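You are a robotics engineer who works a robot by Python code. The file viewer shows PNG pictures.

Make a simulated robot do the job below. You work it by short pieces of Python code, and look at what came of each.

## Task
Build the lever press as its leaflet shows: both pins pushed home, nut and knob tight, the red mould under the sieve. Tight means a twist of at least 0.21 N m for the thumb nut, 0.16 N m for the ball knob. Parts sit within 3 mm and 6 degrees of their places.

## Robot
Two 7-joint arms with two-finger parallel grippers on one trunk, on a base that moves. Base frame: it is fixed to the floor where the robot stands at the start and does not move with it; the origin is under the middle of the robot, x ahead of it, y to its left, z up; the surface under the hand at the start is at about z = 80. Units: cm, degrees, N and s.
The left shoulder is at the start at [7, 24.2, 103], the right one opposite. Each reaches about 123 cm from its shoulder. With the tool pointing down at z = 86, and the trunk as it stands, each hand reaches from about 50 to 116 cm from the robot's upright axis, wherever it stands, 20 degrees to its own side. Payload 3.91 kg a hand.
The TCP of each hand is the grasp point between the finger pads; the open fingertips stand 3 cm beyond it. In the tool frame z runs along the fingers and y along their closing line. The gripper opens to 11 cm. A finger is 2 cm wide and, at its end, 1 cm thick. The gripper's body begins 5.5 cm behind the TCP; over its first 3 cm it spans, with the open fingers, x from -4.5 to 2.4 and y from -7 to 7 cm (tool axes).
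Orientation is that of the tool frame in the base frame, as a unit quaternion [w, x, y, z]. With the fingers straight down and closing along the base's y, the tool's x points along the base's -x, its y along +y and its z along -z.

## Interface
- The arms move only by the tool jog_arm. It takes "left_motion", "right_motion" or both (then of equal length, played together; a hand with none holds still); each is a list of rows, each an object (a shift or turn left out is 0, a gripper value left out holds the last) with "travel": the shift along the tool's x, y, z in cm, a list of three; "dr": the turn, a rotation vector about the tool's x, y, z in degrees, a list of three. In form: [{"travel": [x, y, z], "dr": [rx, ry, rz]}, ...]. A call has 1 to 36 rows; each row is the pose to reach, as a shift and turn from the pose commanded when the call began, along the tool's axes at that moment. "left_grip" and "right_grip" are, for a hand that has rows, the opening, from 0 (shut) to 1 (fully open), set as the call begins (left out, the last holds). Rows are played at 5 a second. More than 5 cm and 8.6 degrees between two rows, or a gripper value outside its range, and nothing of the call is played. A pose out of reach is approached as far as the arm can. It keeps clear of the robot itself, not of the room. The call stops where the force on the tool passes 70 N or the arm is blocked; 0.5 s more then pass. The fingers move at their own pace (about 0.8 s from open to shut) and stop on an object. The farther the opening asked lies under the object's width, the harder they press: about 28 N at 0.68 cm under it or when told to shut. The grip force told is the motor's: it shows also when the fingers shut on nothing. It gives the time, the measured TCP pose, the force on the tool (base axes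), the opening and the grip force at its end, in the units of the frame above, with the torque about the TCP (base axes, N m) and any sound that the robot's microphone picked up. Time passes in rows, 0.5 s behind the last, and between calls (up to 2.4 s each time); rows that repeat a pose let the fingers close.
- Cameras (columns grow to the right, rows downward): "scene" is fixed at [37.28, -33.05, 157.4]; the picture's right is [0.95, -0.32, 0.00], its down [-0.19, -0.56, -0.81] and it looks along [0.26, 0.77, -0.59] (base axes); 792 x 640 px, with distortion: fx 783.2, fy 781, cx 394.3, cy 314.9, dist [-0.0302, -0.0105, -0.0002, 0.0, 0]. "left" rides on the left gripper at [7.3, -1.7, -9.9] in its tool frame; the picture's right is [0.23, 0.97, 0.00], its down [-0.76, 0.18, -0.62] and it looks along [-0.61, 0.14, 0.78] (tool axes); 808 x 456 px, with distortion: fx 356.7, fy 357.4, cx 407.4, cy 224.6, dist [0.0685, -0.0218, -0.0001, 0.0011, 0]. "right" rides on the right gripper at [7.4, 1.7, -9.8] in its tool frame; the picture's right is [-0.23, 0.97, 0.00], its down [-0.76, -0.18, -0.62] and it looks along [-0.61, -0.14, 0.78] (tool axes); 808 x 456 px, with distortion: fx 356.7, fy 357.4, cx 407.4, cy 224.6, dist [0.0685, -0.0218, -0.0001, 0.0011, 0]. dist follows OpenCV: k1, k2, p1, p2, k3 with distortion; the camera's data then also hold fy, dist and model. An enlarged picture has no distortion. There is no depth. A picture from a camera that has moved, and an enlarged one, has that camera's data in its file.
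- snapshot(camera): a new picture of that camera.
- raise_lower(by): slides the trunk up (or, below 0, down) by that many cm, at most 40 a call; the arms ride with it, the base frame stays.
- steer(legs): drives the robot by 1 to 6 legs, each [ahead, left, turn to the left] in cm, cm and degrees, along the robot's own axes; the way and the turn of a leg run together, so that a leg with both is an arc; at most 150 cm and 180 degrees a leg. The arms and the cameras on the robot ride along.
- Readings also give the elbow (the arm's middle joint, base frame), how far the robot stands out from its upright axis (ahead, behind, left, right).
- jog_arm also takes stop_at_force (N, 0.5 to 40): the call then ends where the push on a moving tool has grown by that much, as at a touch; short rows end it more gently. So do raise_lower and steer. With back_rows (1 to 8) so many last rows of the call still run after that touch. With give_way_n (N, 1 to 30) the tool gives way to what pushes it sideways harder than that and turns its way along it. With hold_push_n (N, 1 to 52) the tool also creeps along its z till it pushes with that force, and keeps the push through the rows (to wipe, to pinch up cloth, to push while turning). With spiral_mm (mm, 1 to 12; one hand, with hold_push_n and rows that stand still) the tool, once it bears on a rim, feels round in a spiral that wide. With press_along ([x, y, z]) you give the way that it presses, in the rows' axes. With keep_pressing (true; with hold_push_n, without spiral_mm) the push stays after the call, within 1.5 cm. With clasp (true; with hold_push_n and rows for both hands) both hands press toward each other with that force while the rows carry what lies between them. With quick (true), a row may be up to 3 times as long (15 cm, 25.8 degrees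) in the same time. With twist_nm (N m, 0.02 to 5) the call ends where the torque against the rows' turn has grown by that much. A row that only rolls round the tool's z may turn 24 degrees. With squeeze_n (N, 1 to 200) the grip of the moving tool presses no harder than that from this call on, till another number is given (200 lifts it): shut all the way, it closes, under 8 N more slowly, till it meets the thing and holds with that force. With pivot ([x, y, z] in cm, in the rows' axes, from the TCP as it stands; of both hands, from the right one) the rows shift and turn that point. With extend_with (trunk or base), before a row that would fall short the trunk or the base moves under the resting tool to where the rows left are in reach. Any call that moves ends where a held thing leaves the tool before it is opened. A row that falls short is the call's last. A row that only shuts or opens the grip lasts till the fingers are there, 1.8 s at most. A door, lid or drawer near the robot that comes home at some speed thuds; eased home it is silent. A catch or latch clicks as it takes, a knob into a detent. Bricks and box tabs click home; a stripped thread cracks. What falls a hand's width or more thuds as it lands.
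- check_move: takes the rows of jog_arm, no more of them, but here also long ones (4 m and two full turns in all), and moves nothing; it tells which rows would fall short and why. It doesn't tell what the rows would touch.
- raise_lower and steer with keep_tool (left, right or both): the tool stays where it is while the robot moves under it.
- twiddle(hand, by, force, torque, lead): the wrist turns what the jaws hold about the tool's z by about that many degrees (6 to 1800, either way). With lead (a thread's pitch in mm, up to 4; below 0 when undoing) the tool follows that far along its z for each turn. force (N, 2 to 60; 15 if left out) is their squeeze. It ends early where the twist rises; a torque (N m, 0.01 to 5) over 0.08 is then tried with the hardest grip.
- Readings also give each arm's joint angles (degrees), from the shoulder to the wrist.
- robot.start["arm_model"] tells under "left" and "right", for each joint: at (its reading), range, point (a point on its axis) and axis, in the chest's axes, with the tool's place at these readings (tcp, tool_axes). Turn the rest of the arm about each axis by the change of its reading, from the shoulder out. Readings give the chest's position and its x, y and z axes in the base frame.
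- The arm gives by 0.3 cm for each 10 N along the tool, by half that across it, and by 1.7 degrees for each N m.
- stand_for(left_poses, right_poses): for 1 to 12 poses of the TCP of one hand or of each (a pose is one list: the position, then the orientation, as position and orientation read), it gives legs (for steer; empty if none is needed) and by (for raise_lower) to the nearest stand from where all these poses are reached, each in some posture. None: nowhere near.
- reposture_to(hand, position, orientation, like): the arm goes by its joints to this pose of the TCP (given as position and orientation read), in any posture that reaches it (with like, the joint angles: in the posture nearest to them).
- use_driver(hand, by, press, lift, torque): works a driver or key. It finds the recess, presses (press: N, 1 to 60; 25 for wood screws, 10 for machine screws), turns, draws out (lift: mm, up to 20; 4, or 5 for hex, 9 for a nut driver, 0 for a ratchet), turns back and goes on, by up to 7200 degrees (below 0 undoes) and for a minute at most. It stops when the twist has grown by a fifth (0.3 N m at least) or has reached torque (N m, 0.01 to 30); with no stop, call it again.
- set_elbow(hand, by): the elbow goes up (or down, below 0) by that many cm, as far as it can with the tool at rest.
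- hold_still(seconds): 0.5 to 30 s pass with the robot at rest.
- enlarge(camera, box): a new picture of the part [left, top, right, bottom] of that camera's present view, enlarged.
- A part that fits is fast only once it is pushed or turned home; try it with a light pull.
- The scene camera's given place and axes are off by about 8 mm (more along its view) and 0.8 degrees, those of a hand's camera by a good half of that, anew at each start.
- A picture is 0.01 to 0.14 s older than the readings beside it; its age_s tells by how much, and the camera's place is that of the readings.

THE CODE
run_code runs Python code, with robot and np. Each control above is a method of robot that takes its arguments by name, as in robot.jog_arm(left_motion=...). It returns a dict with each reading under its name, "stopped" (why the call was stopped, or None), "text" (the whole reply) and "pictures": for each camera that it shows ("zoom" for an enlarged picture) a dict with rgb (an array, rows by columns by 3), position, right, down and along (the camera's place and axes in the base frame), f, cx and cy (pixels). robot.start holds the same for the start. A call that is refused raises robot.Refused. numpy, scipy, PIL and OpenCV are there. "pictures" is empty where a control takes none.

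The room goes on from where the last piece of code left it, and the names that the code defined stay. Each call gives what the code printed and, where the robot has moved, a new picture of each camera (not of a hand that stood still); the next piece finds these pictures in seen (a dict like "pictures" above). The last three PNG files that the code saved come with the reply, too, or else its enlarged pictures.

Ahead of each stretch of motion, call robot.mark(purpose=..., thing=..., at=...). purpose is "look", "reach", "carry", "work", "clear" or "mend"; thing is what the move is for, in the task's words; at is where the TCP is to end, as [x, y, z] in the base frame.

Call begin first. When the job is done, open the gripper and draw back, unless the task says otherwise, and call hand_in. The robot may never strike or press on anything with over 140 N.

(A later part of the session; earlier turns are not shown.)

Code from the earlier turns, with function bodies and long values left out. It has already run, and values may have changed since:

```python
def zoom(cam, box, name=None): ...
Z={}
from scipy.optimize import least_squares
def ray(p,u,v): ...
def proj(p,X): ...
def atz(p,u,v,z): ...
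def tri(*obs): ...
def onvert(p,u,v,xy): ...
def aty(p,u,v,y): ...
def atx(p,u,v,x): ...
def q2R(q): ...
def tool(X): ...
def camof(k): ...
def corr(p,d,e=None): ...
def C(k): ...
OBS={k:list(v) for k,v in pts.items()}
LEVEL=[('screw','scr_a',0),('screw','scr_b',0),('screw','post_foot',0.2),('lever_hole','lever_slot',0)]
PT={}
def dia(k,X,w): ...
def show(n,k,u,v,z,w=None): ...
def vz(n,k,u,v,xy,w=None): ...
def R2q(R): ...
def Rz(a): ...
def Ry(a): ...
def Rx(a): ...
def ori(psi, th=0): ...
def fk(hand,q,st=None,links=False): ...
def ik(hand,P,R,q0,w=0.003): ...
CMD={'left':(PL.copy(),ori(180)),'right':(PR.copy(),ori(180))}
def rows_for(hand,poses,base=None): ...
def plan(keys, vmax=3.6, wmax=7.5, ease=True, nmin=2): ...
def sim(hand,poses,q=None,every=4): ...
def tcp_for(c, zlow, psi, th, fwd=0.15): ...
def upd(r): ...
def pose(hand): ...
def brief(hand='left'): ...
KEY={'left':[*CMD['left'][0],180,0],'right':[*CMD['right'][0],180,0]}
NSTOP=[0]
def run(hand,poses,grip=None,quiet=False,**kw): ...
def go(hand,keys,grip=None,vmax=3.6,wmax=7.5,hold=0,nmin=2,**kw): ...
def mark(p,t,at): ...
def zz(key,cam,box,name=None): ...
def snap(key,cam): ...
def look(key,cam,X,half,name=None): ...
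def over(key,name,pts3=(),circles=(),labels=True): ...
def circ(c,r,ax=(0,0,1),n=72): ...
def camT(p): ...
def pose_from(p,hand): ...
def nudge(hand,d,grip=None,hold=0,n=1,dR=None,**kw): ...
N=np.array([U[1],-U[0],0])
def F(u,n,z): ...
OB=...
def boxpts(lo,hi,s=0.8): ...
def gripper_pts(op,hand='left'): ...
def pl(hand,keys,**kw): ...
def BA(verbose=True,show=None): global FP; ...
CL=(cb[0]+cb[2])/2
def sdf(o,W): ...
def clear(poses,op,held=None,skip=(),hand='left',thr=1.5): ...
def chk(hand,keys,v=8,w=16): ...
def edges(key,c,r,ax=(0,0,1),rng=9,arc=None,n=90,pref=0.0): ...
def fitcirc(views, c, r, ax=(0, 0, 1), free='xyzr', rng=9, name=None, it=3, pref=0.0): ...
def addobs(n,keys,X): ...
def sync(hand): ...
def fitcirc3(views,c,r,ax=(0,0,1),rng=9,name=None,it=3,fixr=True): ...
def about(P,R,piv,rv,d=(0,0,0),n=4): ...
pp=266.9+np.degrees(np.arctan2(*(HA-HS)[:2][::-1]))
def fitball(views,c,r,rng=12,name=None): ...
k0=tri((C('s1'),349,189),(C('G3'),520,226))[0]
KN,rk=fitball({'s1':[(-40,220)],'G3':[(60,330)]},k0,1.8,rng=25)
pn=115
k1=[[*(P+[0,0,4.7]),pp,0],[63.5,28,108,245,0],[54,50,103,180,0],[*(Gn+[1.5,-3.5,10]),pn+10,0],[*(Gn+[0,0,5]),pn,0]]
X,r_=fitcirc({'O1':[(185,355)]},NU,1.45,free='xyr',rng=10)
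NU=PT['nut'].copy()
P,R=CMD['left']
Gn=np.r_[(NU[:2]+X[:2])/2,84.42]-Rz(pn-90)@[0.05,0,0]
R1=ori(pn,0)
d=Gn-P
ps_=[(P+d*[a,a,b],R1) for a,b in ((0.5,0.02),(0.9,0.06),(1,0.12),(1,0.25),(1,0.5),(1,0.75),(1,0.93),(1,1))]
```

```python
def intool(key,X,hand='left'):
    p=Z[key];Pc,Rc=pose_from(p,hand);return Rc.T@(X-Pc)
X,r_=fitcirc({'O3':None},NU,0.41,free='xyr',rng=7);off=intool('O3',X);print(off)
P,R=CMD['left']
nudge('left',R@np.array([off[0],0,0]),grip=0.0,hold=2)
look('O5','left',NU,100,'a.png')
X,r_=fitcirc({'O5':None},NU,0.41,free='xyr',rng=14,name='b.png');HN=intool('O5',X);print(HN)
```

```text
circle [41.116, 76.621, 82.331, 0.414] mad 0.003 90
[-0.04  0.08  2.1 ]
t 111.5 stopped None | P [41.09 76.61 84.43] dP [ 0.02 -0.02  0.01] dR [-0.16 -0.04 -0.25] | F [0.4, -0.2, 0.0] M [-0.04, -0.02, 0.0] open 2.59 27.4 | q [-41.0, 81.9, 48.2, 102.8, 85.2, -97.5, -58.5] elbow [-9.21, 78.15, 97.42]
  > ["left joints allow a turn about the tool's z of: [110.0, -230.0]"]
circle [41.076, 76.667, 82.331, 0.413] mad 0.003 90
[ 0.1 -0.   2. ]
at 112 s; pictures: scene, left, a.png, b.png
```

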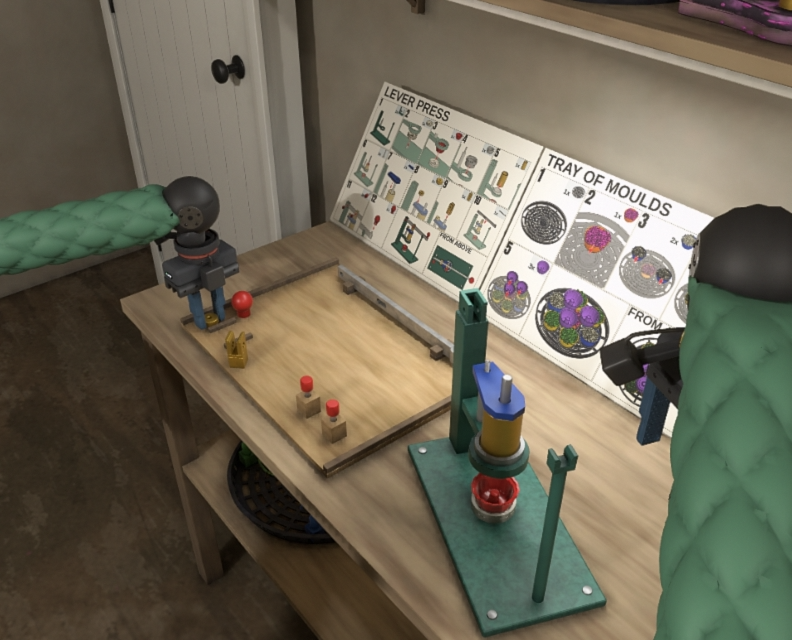

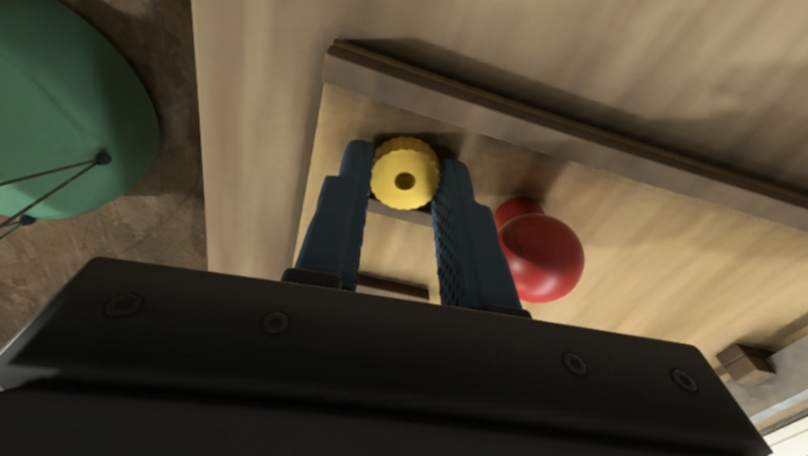

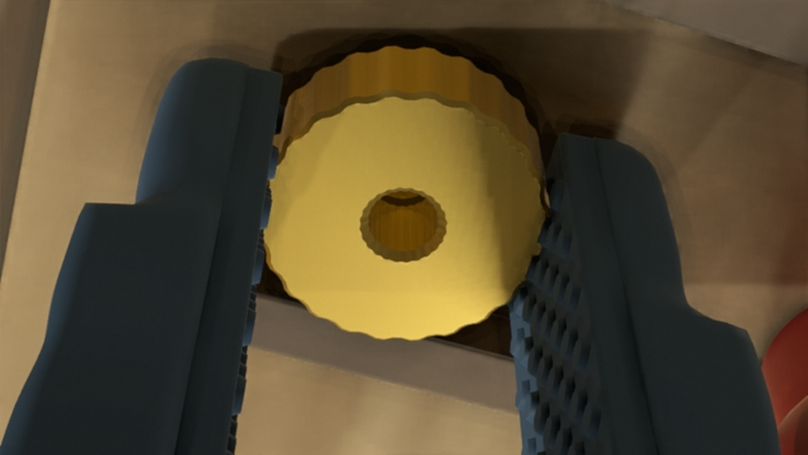

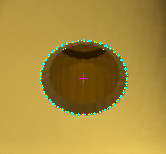

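```python
sync('left');P,R=CMD['left'];HN=np.array([0.06,0,2.07])
held=np.vstack([circ(HN+[0,0,z],1.45,n=16) for z in (0,1.35)])
OB.pop('nut');ST_=PT['stud_top'].copy();OB['stud2']=('c',ST_,0.3,91,100.65)
pq=132
Gp=np.r_[ST_[:2],100.62+0.9+1.35]-ori(pq,0)@HN;print(Gp)
keys=[[*(P+[-0.1,0,5]),pn,0],[45,69,97,117,0],[58,40,106,127,0],[64.5,31,107,pq,0],[*(Gp+[-1.2,-0.1,0.9]),pq,0],[*Gp,pq,0]]
clear(pl('left',keys,vmax=1.5),2.7,held,skip=('floor',),thr=2.5);chk('left',keys)
clear([(np.r_[ST_[:2],102.3],ori(a,0)) for a in range(0,360,10)],3.6,skip=('floor','stud','plate'),thr=2)
mark('carry','thumb nut onto the stud',Gp-[0,0,1.2])
go('left',keys,vmax=3.4)
P,R=pose('left');X=P+R@HN
zz('P1','left',[290,70,520,250]);look('P2','scene',X+[0,0,-1.5],40);snap('P0','left')
cs=[(X,0.41),(ST_,0.2),(np.r_[ST_[:2],99.05],0.39)]
over('P2','b.png',['rod_top'],cs);over('P1','a.png',['rod_top'],cs)
```

```text
[ 70.11  30.45 104.94]
clear {'finger/knob': (1.3, 0), 'finger/strip1': (0.75, 0), 'finger/rim': (1.41, 0), 'held/strip1': (0.26, 0), 'held/rim': (1.04, 0), 'finger/column': (1.49, 46), 'finger/stud2': (1.67, 46), 'held/stud2': (1.44, 46), 'held/plate': (2.47, 46)} of 47
10 every row is in reach
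clear {'finger/column': (0.62, 16), 'finger/barrel': (1.23, 34), 'finger/rod': (1.48, 34), 'rail/column': (1.7, 0), 'body/column': (1.7, 22)} of 36
t 116.2 stopped None | P [ 70.13  30.48 105.  ] dP [0.02 0.03 0.06] dR [0.05 0.1  0.1 ] | F [-0.5, 0.3, -0.1] M [-0.01, -0.01, 0.0] open 2.59 28.1 | q [-52.7, 138.5, 57.3, 87.6, 116.9, -85.5, -10.6] elbow [27.07, 57.51, 126.78]
  > ["left joints allow a turn about the tool's z of: [160.0, -190.0]"]
P2 rod_top 581.3 528.7
P1 rod_top 134.3 408.5
at 116 s; pictures: scene, left, b.png, a.png
```

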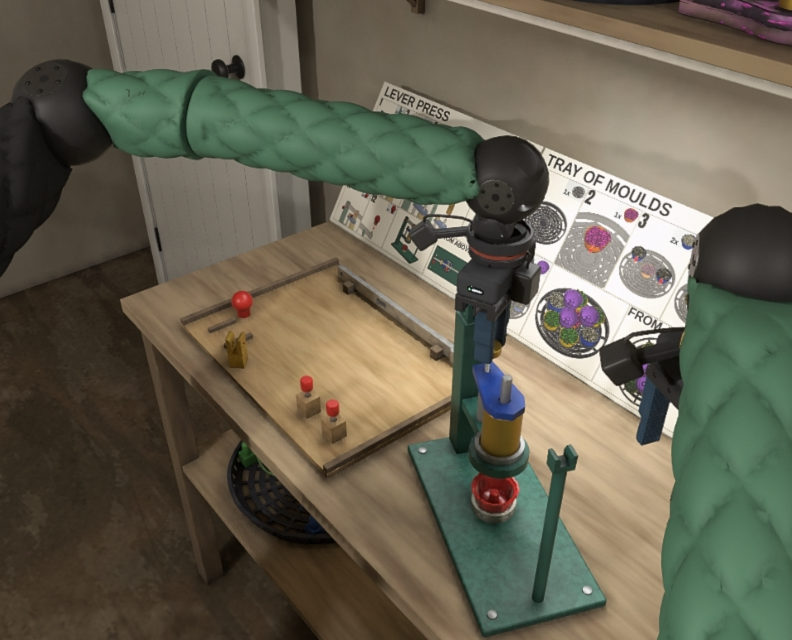

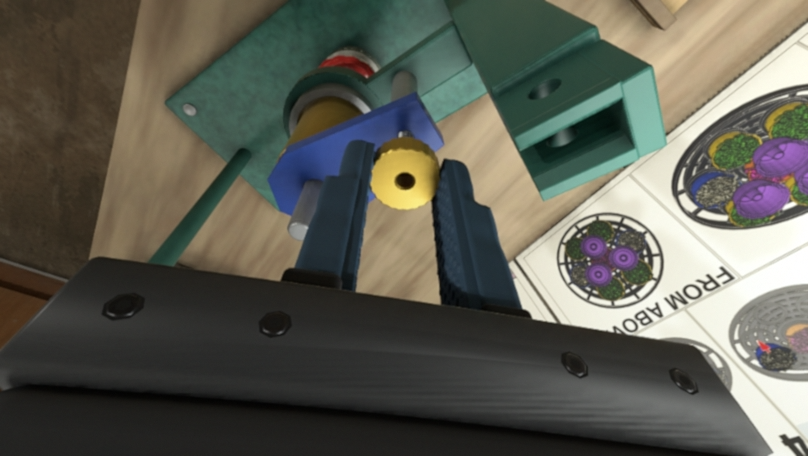

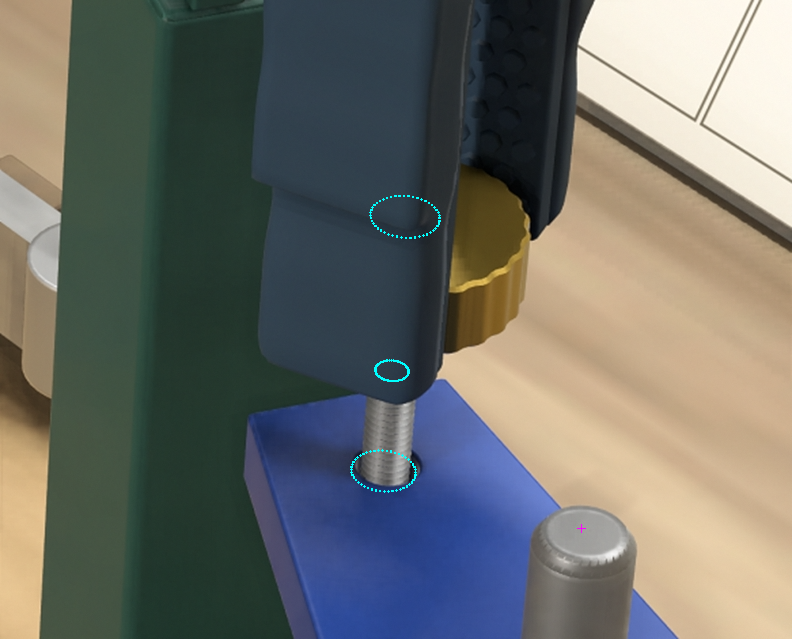

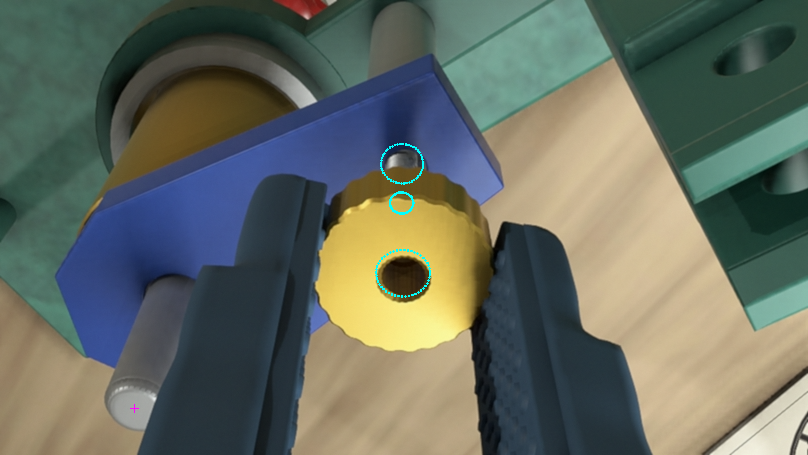

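```python
zz('P3','left',[470,20,690,215],'c.png')
OBS['rod_top'].append(('P2',582,531));OBS['rod_top'].append(('P1',133,409));OBS['scr_a'].append(('P0',190,109))
OBS['plate_c1']=[('P1',434,70),('P2',248,415),('O2',186,185)];OBS['plate_c2']=[('P1',502,183),('P2',445,380),('O2',361,154)];LEVEL.append(('plate_c1','plate_c2',0))
BA(show=['plate_c1','plate_c2','rod_top','stud_top'])
Xn,r_=fitcirc({'P1':None},X,0.41,free='xy',rng=8)
Xn2,r_=fitcirc({'P1':[(215,325)],'P2':[(-20,50)]},X,1.42,free='xyz',rng=10,name='a.png')
print(Xn-PT['stud_top'],Xn2-PT['stud_top'])
over('P1','b.png',['plate_c1','plate_c2'],[(np.r_[PT['stud_top'][:2],99.1],0.3)])
```

```text
cost 42.1 FP [0.97 0.05 2.91] ('scene', [0.25, -0.04, -2.0, 0.67, -0.4, -0.01]) ('left', [0.13, 0.01, 0.05, -0.16, -0.02, 0.16]) ('right', [0.16, 0.49, 0.87, -0.79, -0.34, 0.48])
PE {36: [0.02, 0.03, -0.04, -0.06, 0.02, 0.01], 40: [0.01, 0.07, -0.0, -0.05, 0.01, -0.0], 42: [-0.03, 0.03, 0.01, -0.04, -0.03, -0.01], 45: [0.0, 0.0, -0.02, -0.02, 0.0, -0.0]}
plate_c1 [68.92 31.97 99.1 ]
plate_c2 [71.47 31.82 99.1 ]
rod_top [ 69.8   24.94 102.59]
stud_top [ 70.07  30.5  100.61]
[('ring_top', 'H1', [-3.6, -2.6])]
circle [70.173, 30.467, 102.93, 0.41] mad 0.004 90
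circle [70.15, 30.471, 102.836, 1.42] mad 0.012 48
[ 0.1  -0.04  2.32] [ 0.08 -0.03  2.23]
P1 plate_c1 433.4 68.5
P1 plate_c2 502.8 184.9
at 116 s; pictures: c.png, a.png, b.png
```

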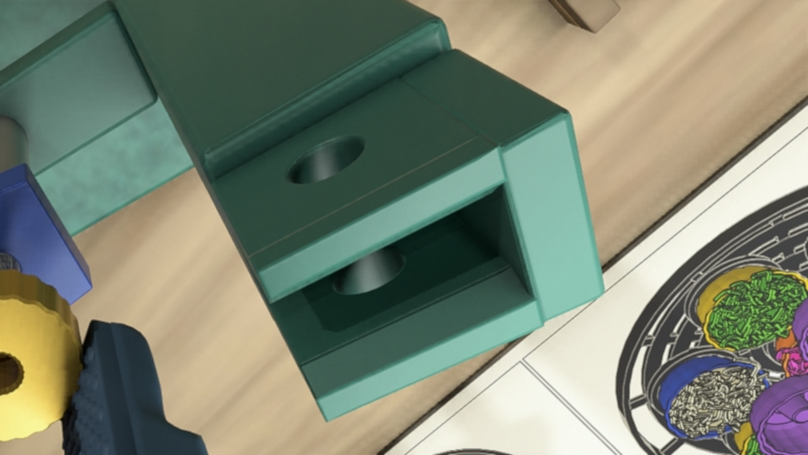

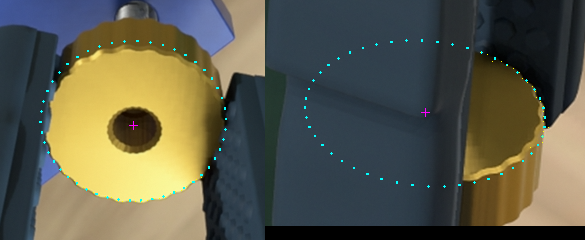

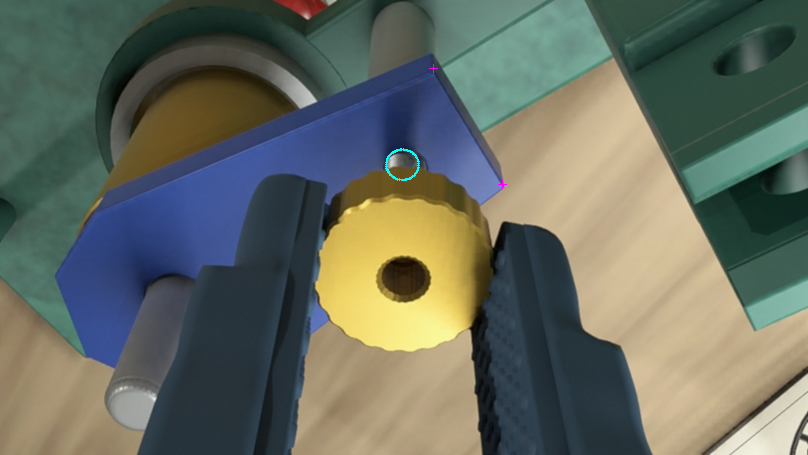

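```python
OBS['col_hole']=[('s5',307,202),('l3',14,345),('P3',327,160)]
OBS['col_hole2']=[('s5',381,191),('P3',370,269)]
OBS['col_c1']=[('s5',280,91),('P3',569,112)];OBS['col_c2']=[('s5',384,73),('P3',604,292)];OBS['col_c3']=[('s5',437,154),('P3',328,421)]
P,R=CMD['left']
zs=[-0.25,-0.5,-0.7,-0.9,-1.1,-1.3,-1.5,-1.7,-1.9,-2.1,-2.3]
run('left',[(P+np.array([-0.09,0.03,z]),R) for z in zs],stop_at_force=4)
zz('P4','left',[290,70,520,250],'a.png');look('P5','scene',ST_,40,'b.png')
BA(show=['col_hole','col_hole2','col_c1','col_c2','col_c3'])
```

```text
t 118.8 stopped stopped in row 11 (left hand): the force on the tool changed by as much as was asked; the commanded pose now lies on the row's line, as far along as the tool got | P [ 70.14  30.53 102.96] dP [0.12 0.05 0.32] dR [-0.21  0.09  0.2 ] | F [0.5, -1.6, -0.1] M [-0.02, -0.01, 0.0] open 2.51 28.0 | q [-53.5, 138.2, 56.7, 88.6, 116.3, -83.9, -10.2] elbow [27.3, 58.16, 126.5]
  > ["left joints allow a turn about the tool's z of: [160.0, -190.0]", "stopped in row 11 (left hand): the force on the tool changed by as much as was asked; the commanded pose now lies on the row's line, as far along as the tool got"]
cost 45.5 FP [0.96 0.05 2.91] ('scene', [0.24, -0.08, -2.02, 0.65, -0.39, 0.01]) ('left', [0.13, 0.0, 0.05, -0.2, -0.02, 0.15]) ('right', [0.16, 0.48, 0.87, -0.81, -0.35, 0.48])
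PE {36: [0.01, 0.03, -0.03, -0.05, 0.02, 0.01], 40: [0.01, 0.07, -0.0, -0.05, 0.01, -0.0], 42: [-0.03, 0.03, 0.01, -0.04, -0.03, -0.01], 45: [-0.01, -0.03, -0.01, -0.06, 0.02, -0.06]}
col_hole [ 69.21  36.02 104.38]
col_hole2 [ 70.91  35.95 104.34]
col_c1 [ 69.35  37.98 105.99]
col_c2 [ 71.67  37.87 105.98]
col_c3 [ 71.5   34.61 106.05]
[('ring_top', 'H1', [-3.8, -2.6]), ('plate_c2', 'P1', [1.1, 3.0])]
at 119 s; pictures: scene, left, a.png, b.png
```

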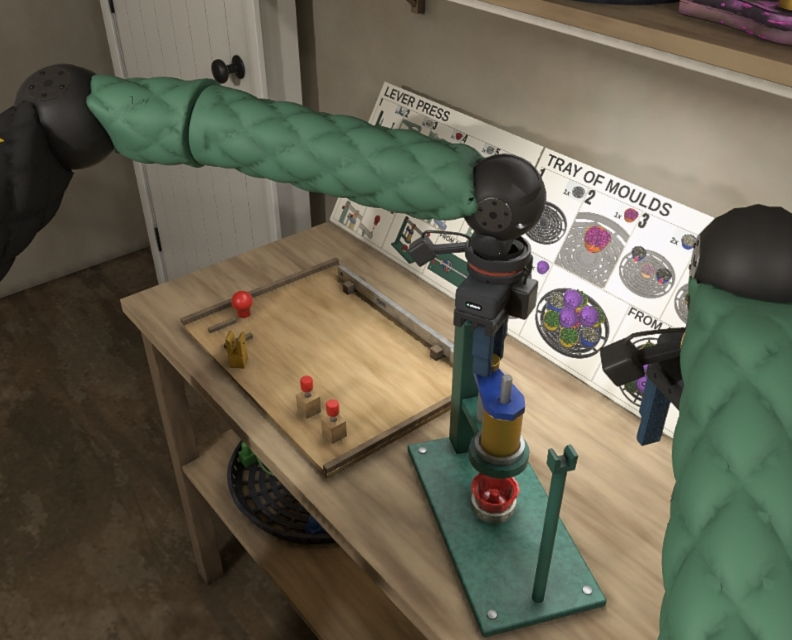

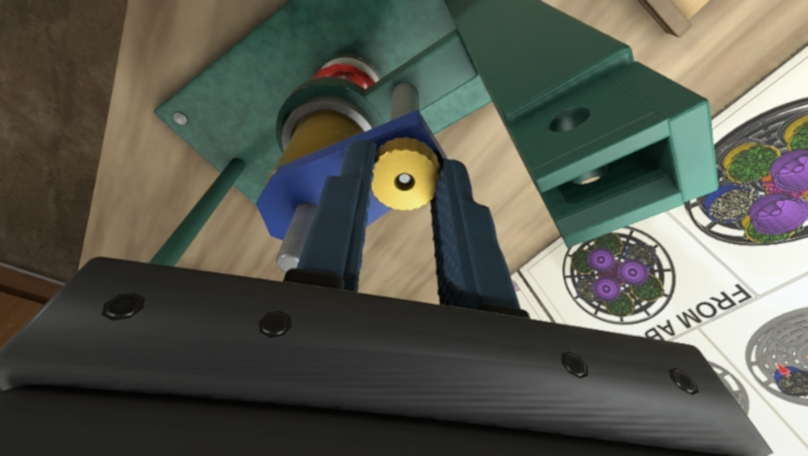

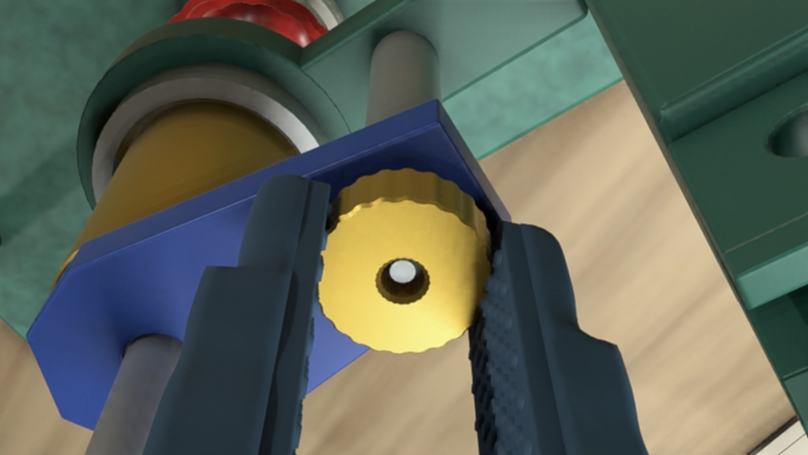

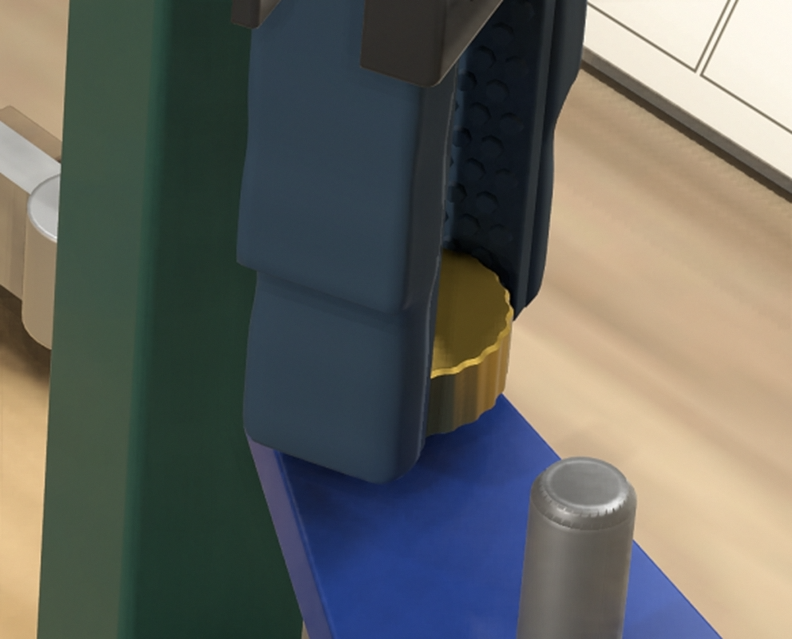

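```python
mark('work','thumb nut',[70.07,30.5,102.5])
r=upd(robot.twiddle(hand='left',by=1800,force=15,torque=0.28,lead=1.0));NSTOP[0]+=1;print(r['text'])
zz('P6','left',[290,70,520,250],'a.png');look('P7','scene',ST_,40,'b.png')
```

```text
time_s: 186.2
left_position: [70.16, 30.51, 102.64]
left_orientation: [0.0, 0.997, -0.076, 0.0]
left_ft_force: [0.5, -0.3, 1.1]
left_mean force: [0.06, -0.43, -0.77]
left_moment: [0.01, 0.02, -0.02]
left_opening: 4.06
left_finger_force: 0.1
left_joint angles: [-55.1, 137.4, 59.1, 88.8, 114.6, -85.0, -150.4]
left_elbow: [27.59, 58.59, 125.47]
right_position: [74.9, 0.85, 111.04]
right_orientation: [-0.001, 0.0, 1.0, 0.0]
right_ft_force: [0.2, 0.0, 0.4]
right_mean force: [-0.04, 0.04, 0.02]
right_moment: [-0.01, -0.02, 0.0]
right_opening: 11.02
right_finger_force: 0.0
right_joint angles: [97.7, 15.2, -69.8, 69.4, -91.1, 113.1, -124.8]
right_elbow: [44.39, -35.15, 111.25]
trunk travel left (down, up): [-47.3, 46.7]
robot x, y, heading: [-15.17, -0.03, 0.0]
stands out: [96.5, 27.0, 68.6, 44.5]
chest position: [-13.86, 0.32, 102.8]
chest axes: [[0.9999, -0.0001, -0.0113], [0.0001, 1.0, -0.0022], [0.0113, 0.0022, 0.9999]]
fingers rolled: 1220.0
strokes: 8
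at 186 s; pictures: scene, left, a.png, b.png
```

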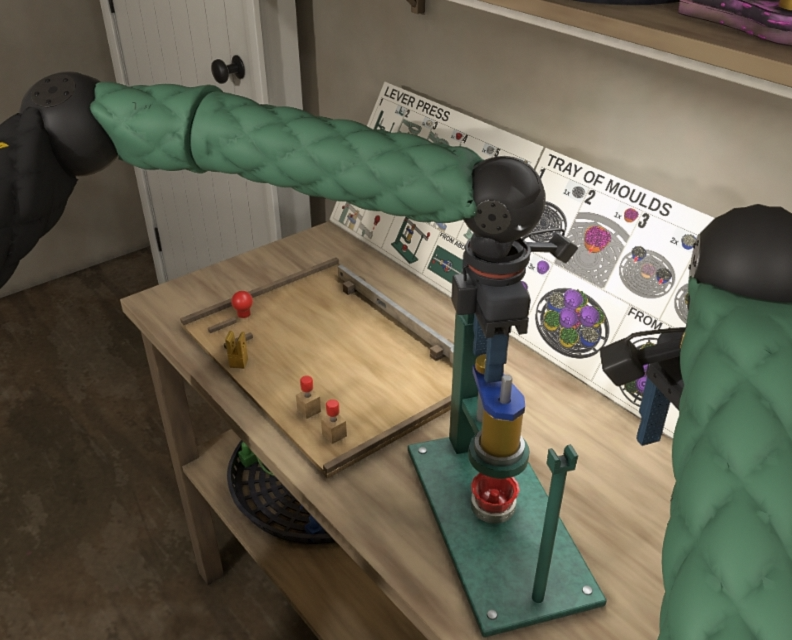

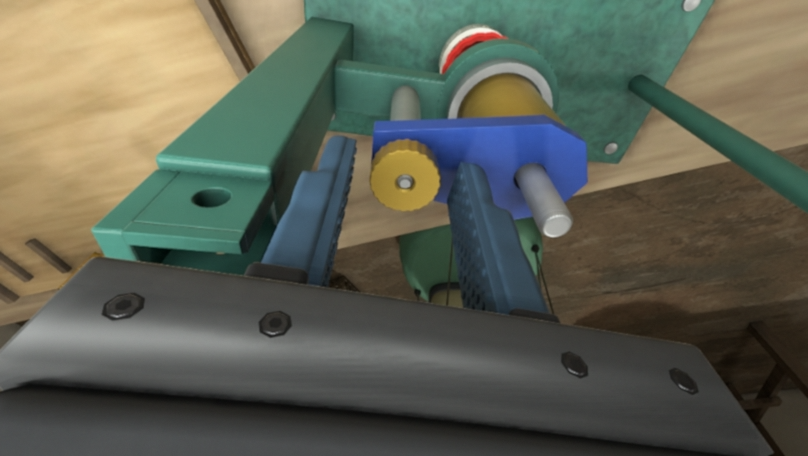

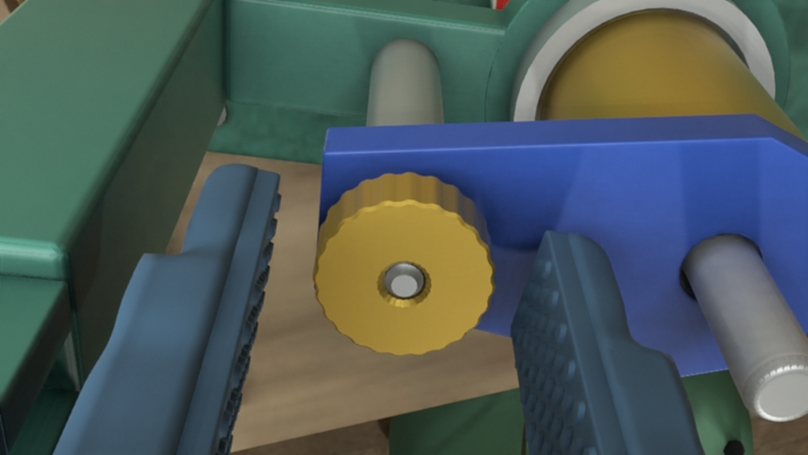

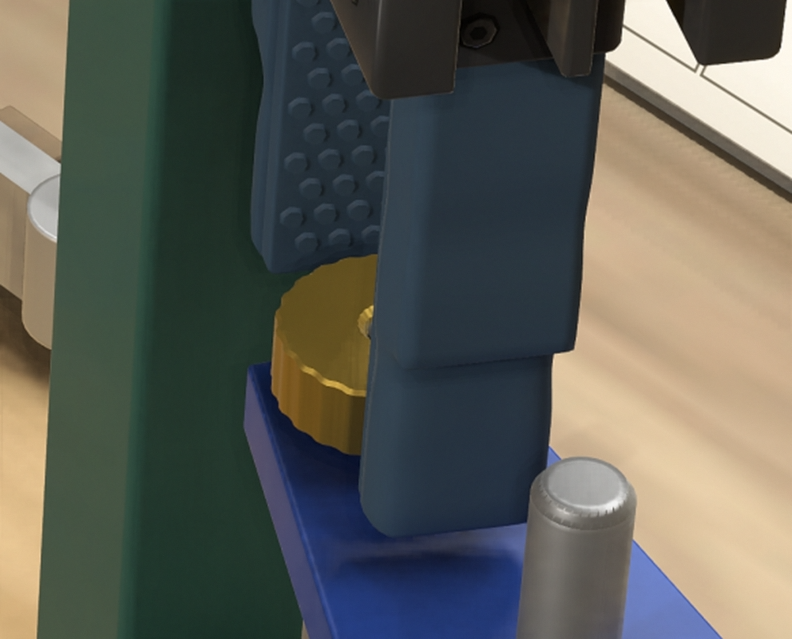

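```python
print(r['stopped'],[k for k in r if not k.startswith(('left','right'))])
r=upd(robot.twiddle(hand='left',by=720,force=15,torque=0.28,lead=1.0));NSTOP[0]+=1;print(r['stopped']);print('\n'.join(l for l in r['text'].split('\n') if not l.startswith('right')))
zz('P8','left',[290,70,520,250],'a.png');look('P9','scene',ST_,40,'b.png')
```

```text
None ['stopped', 'text', 'time_s', 'trunk travel left (down, up)', 'robot x, y, heading', 'stands out', 'chest position', 'chest axes', 'fingers rolled', 'strokes', 'pictures']
the twist at the wrist rose to the torque asked for
time_s: 217.6
left_position: [70.19, 30.55, 102.59]
left_orientation: [0.001, 0.177, 0.984, 0.003]
left_ft_force: [-0.1, 0.1, -0.7]
left_mean force: [-0.64, -0.44, 0.25]
left_moment: [-0.03, 0.02, 0.02]
left_opening: 4.01
left_finger_force: 0.0
left_joint angles: [-43.4, 145.6, 38.1, 89.0, 128.1, -73.5, 11.2]
left_elbow: [25.59, 53.1, 134.08]
trunk travel left (down, up): [-47.4, 46.6]
robot x, y, heading: [-15.17, -0.03, 0.0]
stands out: [96.4, 27.0, 63.2, 44.5]
chest position: [-13.87, 0.29, 102.8]
chest axes: [[0.9999, -0.0001, -0.0112], [0.0, 1.0, -0.0019], [0.0112, 0.0019, 0.9999]]
fingers rolled: 246.0
strokes: 4
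stopped: the twist at the wrist rose to the torque asked for
at 218 s; pictures: scene, left, a.png, b.png
```

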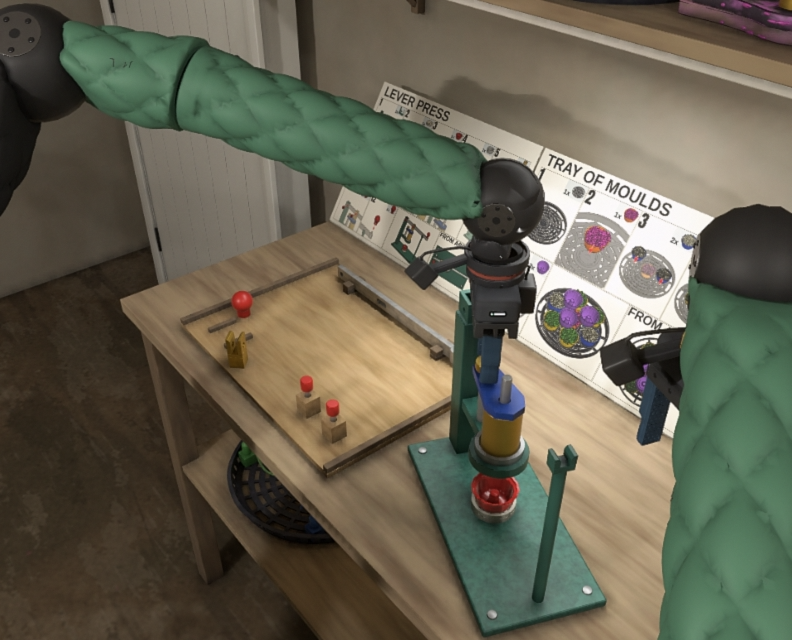

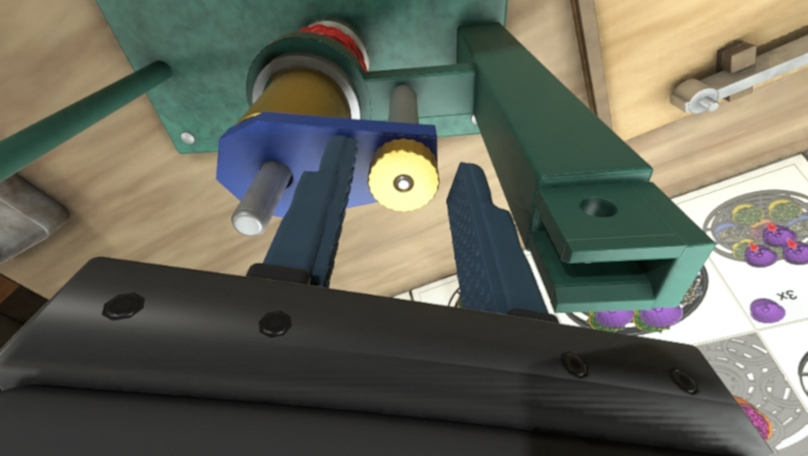

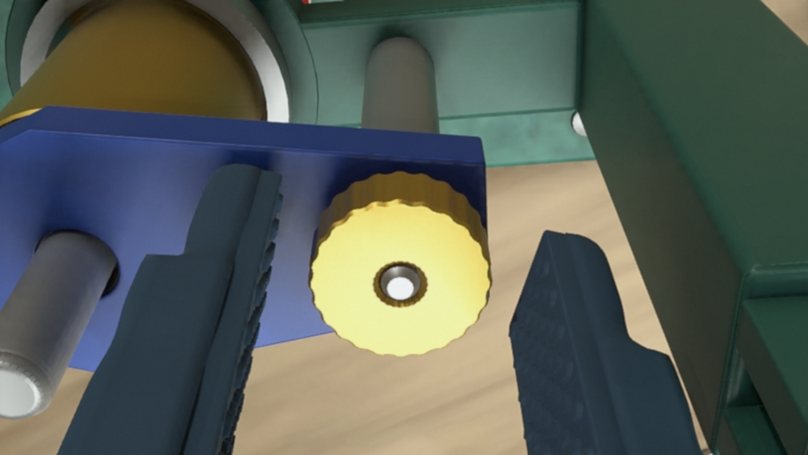

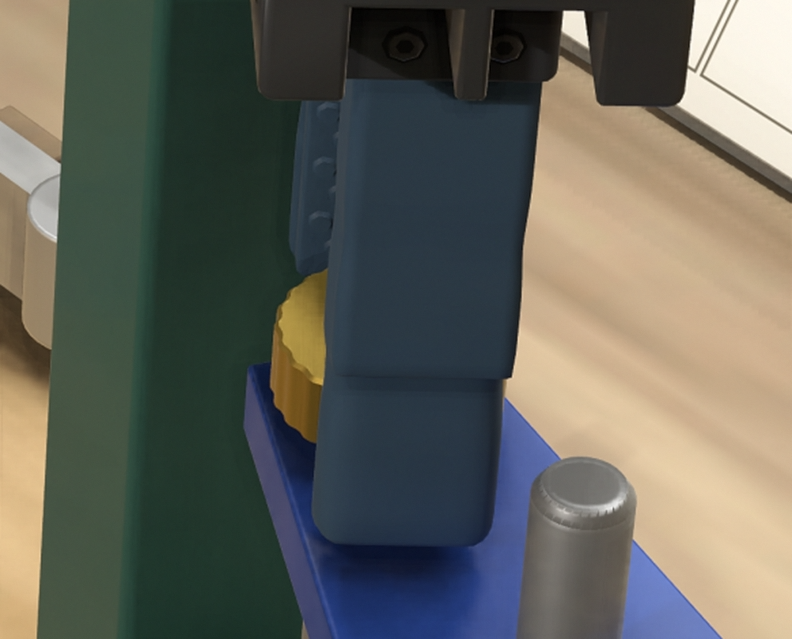

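```python
zz('Q0','left',[510,150,730,320],'a.png')
sync('left');P,R=CMD['left']
def heading(R): return np.degrees(np.arctan2(R[1,0],R[0,0]))%360
KEY['left']=[*P,heading(R),0];print(KEY['left'])
OB['nutp']=('c',ST_,1.45,99,100.6)
pc=154.5;Gc=np.r_[CL[:2],85.95]
k1=[[*(P+[-0.1,-0.15,4.5]),159,0],[66,30.5,110,159,0],[55,45,104,157,0],[*(Gc+[1.2,-2.2,9]),pc,0],[*(Gc+[0,0,5]),pc,0]]
clear(pl('left',k1+[[*Gc,pc,0]],vmax=1.5),4.0,skip=('floor',),thr=2);chk('left',k1)
mark('clear','thumb nut',P+[0,0,4.5])
ps_=pl('left',k1,vmax=3.4)
mark('reach','brass clevis',Gc)
go('left',k1,vmax=3.4)
look('Q1','left',CL+[0,0,3.5],110,'b.png');look('Q2','scene',F(3,0,100),45,'c.png')
```

```text
[np.float64(70.10602732965941), np.float64(30.513540866386247), np.float64(102.56790754449483), np.float64(159.60542629816354), 0]
clear {'finger/stud2': (1.69, 0), 'finger/column': (0.56, 0), 'finger/rod': (1.43, 0), 'finger/plate': (1.41, 0), 'finger/nutp': (0.54, 0), 'finger/clevis': (0.85, 41)} of 42
9 every row is in reach
t 221.6 stopped None | P [43.93 64.43 90.72] dP [ 0.04 -0.09 -0.23] dR [-0.41 -0.26 -0.04] | F [-0.6, 0.0, 0.0] M [0.0, -0.02, 0.01] open 4.01 0.1 | q [-23.0, 89.6, 31.9, 110.9, 92.7, -97.7, -4.6] elbow [-4.37, 78.25, 102.96]
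  > ["left joints allow a turn about the tool's z of: [160.0, -170.0]"]
at 222 s; pictures: scene, left, a.png, b.png, c.png
```

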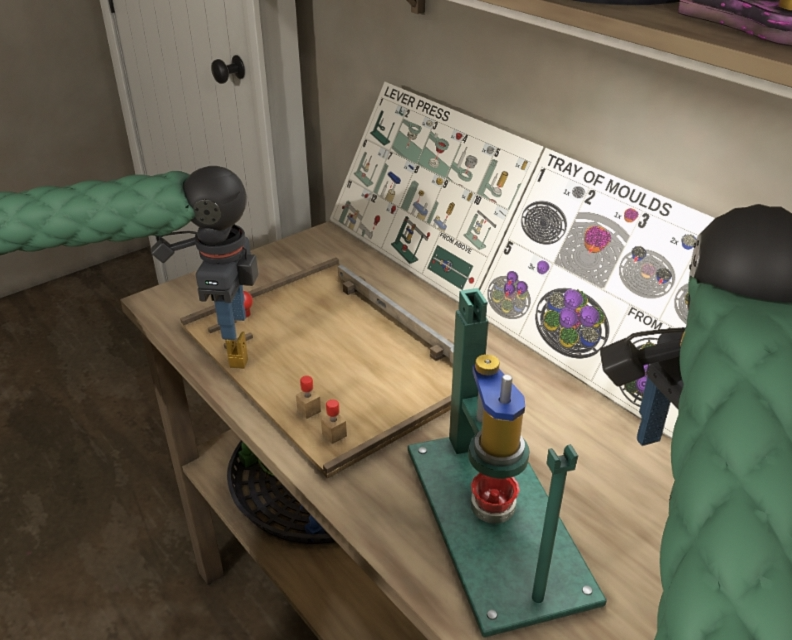

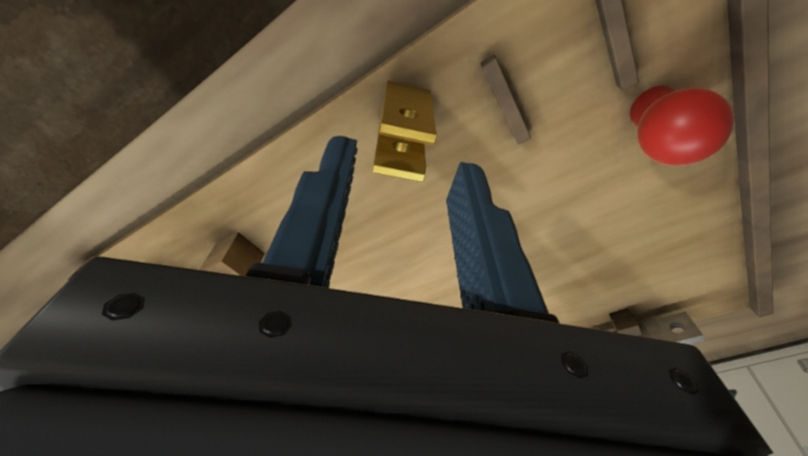

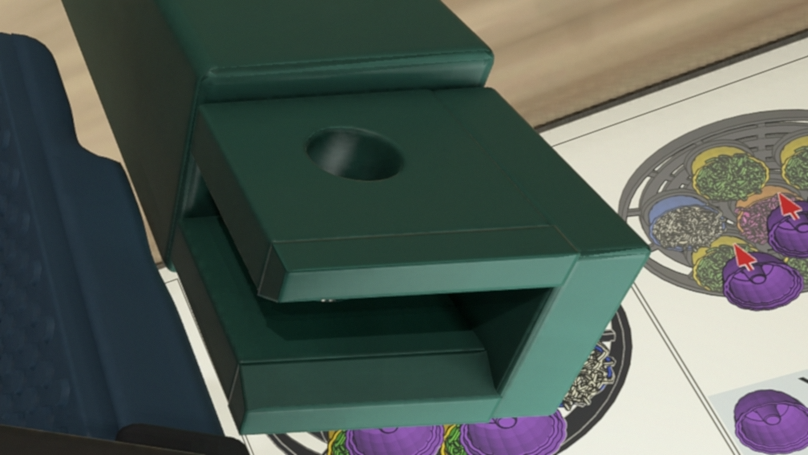

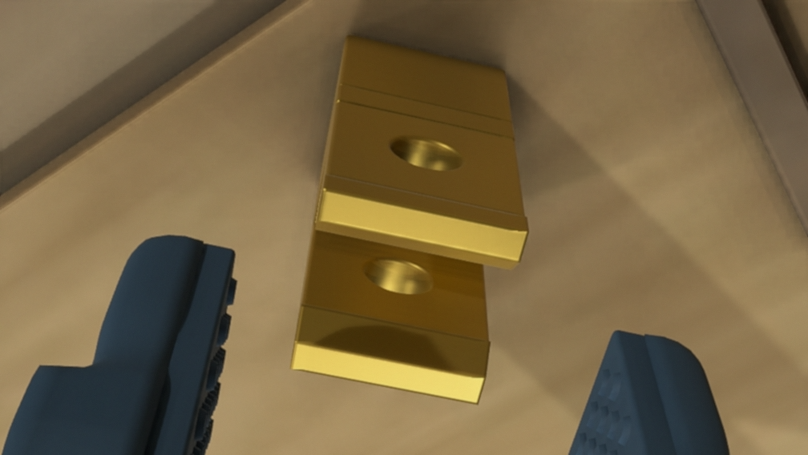

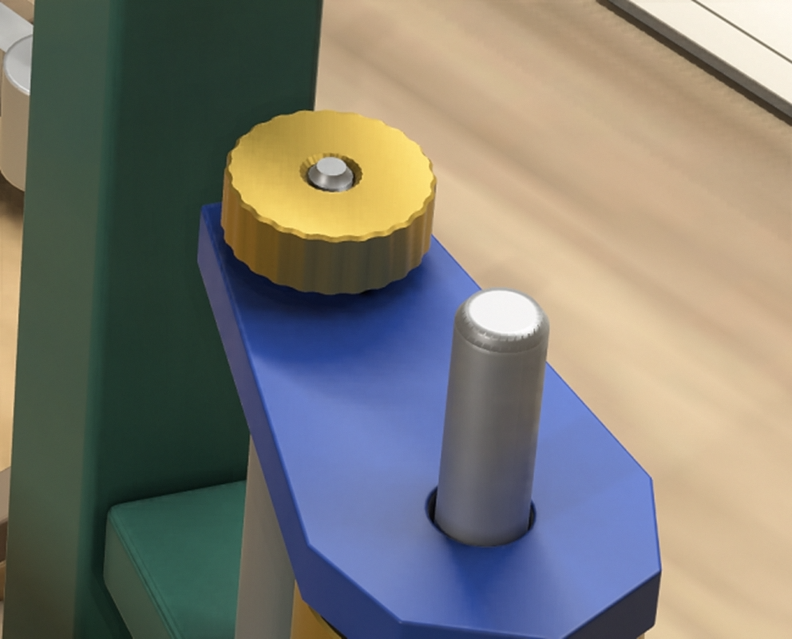

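```python
OBS['cl_a']=[('Q1',324,189),('s1',246,428)];OBS['cl_b']=[('Q1',527,231),('s1',273,369)];OBS['cl_c']=[('Q1',291,368),('s1',336,433)];OBS['cl_d']=[('Q1',479,404),('s1',362,374)]
OBS['cl_base']=[('Q1',347,37),('s1',272,592)]
for a in 'bcd': LEVEL.append(('cl_a','cl_'+a,0))
Xc,rc=fitcirc({'Q0':None},PT['col_hole'],0.45,ax=N,free='yzr',rng=14,name='a.png')
addobs('col_hole',['Q0'],Xc);OBS['col_c1'].append(('Q0',648,251));OBS['col_c3'].append(('Q0',247,434))
OBS['rod_top'].append(('Q2',503,313))
BA(show=['cl_a','cl_b','cl_c','cl_d','cl_base','col_hole','col_hole2','rod_top'])
cc=sum(PT['cl_'+a] for a in 'abcd')/4;v=PT['cl_b']-PT['cl_a']+PT['cl_d']-PT['cl_c'];w=PT['cl_a']-PT['cl_c']+PT['cl_b']-PT['cl_d']
print(cc,np.degrees(np.arctan2(v[1],v[0])),np.degrees(np.arctan2(w[1],w[0])),np.linalg.norm(v)/2,np.linalg.norm(w)/2)
o,dv=ray(C('Q1'),426,154);nn=w/np.linalg.norm(w);t=np.dot(cc+w/4-o,nn)/np.dot(dv,nn);print('hole',o+t*dv)
```

```text
circle [69.209, 36.034, 104.253, 0.46] mad 0.007 88
cost 55.5 FP [0.97 0.05 2.92] ('scene', [0.25, -0.04, -1.96, 0.68, -0.4, 0.02]) ('left', [0.12, 0.0, 0.04, -0.18, -0.01, 0.16]) ('right', [0.15, 0.5, 0.87, -0.75, -0.33, 0.48])
PE {42: [-0.02, 0.04, 0.01, -0.05, -0.02, -0.01], 45: [0.0, -0.03, 0.02, -0.05, 0.01, -0.08], 48: [-0.02, 0.05, -0.05, -0.03, 0.01, 0.03], 49: [-0.02, -0.06, -0.02, 0.09, -0.03, 0.0]}
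cl_a [42.32 63.95 86.4 ]
cl_b [43.31 66.1  86.41]
cl_c [44.45 62.95 86.4 ]
cl_d [45.46 65.13 86.42]
cl_base [42.32 63.96 81.02]
col_hole [ 69.21  36.01 104.35]
col_hole2 [ 70.91  35.95 104.33]
rod_top [ 69.81  24.94 102.57]
[('ring_top', 'H1', [-3.8, -2.7]), ('rod_top', 'N5', [1.2, 2.7]), ('plate_c2', 'P1', [1.1, 3.0])]
[43.88 64.53 86.41] 65.24518435640209 155.27911985324167 2.380107520549652 2.3574544181414514
hole [42.82 65.02 84.73]
at 222 s; pictures: a.png
```

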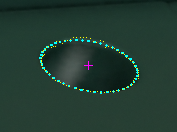

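```python
CL=cc.copy();pc=155.3
sync('left');Gc=np.r_[CL[:2],86.0]
go('left',[[*Gc,pc,0]],vmax=1.8)
nudge('left',[0,0,0],grip=0.0,hold=1)
zz('Q3','left',[290,80,520,290],'a.png');look('Q4','scene',CL-[0,0,3],40,'b.png')
```

```text
t 222.9 stopped None | P [43.93 64.72 86.17] dP [0.05 0.19 0.17] dR [ 0.41  0.26 -0.26] | F [0.1, 0.1, 0.4] M [0.0, -0.04, -0.02] open 4.01 0.1 | q [-24.8, 88.9, 29.0, 111.4, 90.0, -94.3, -4.1] elbow [-5.12, 78.48, 102.04]
  > ["left joints allow a turn about the tool's z of: [160.0, -170.0]"]
t 223.8 stopped None | P [43.94 64.7  86.15] dP [0.06 0.17 0.15] dR [ 0.3   0.29 -0.12] | F [0.2, 0.4, 0.6] M [0.03, -0.04, -0.05] open 2.4 28.2 | q [-24.8, 88.9, 29.0, 111.4, 90.1, -94.2, -4.1] elbow [-4.71, 78.34, 102.36]
  > ["left joints allow a turn about the tool's z of: [160.0, -170.0]"]
at 224 s; pictures: scene, left, a.png, b.png
```

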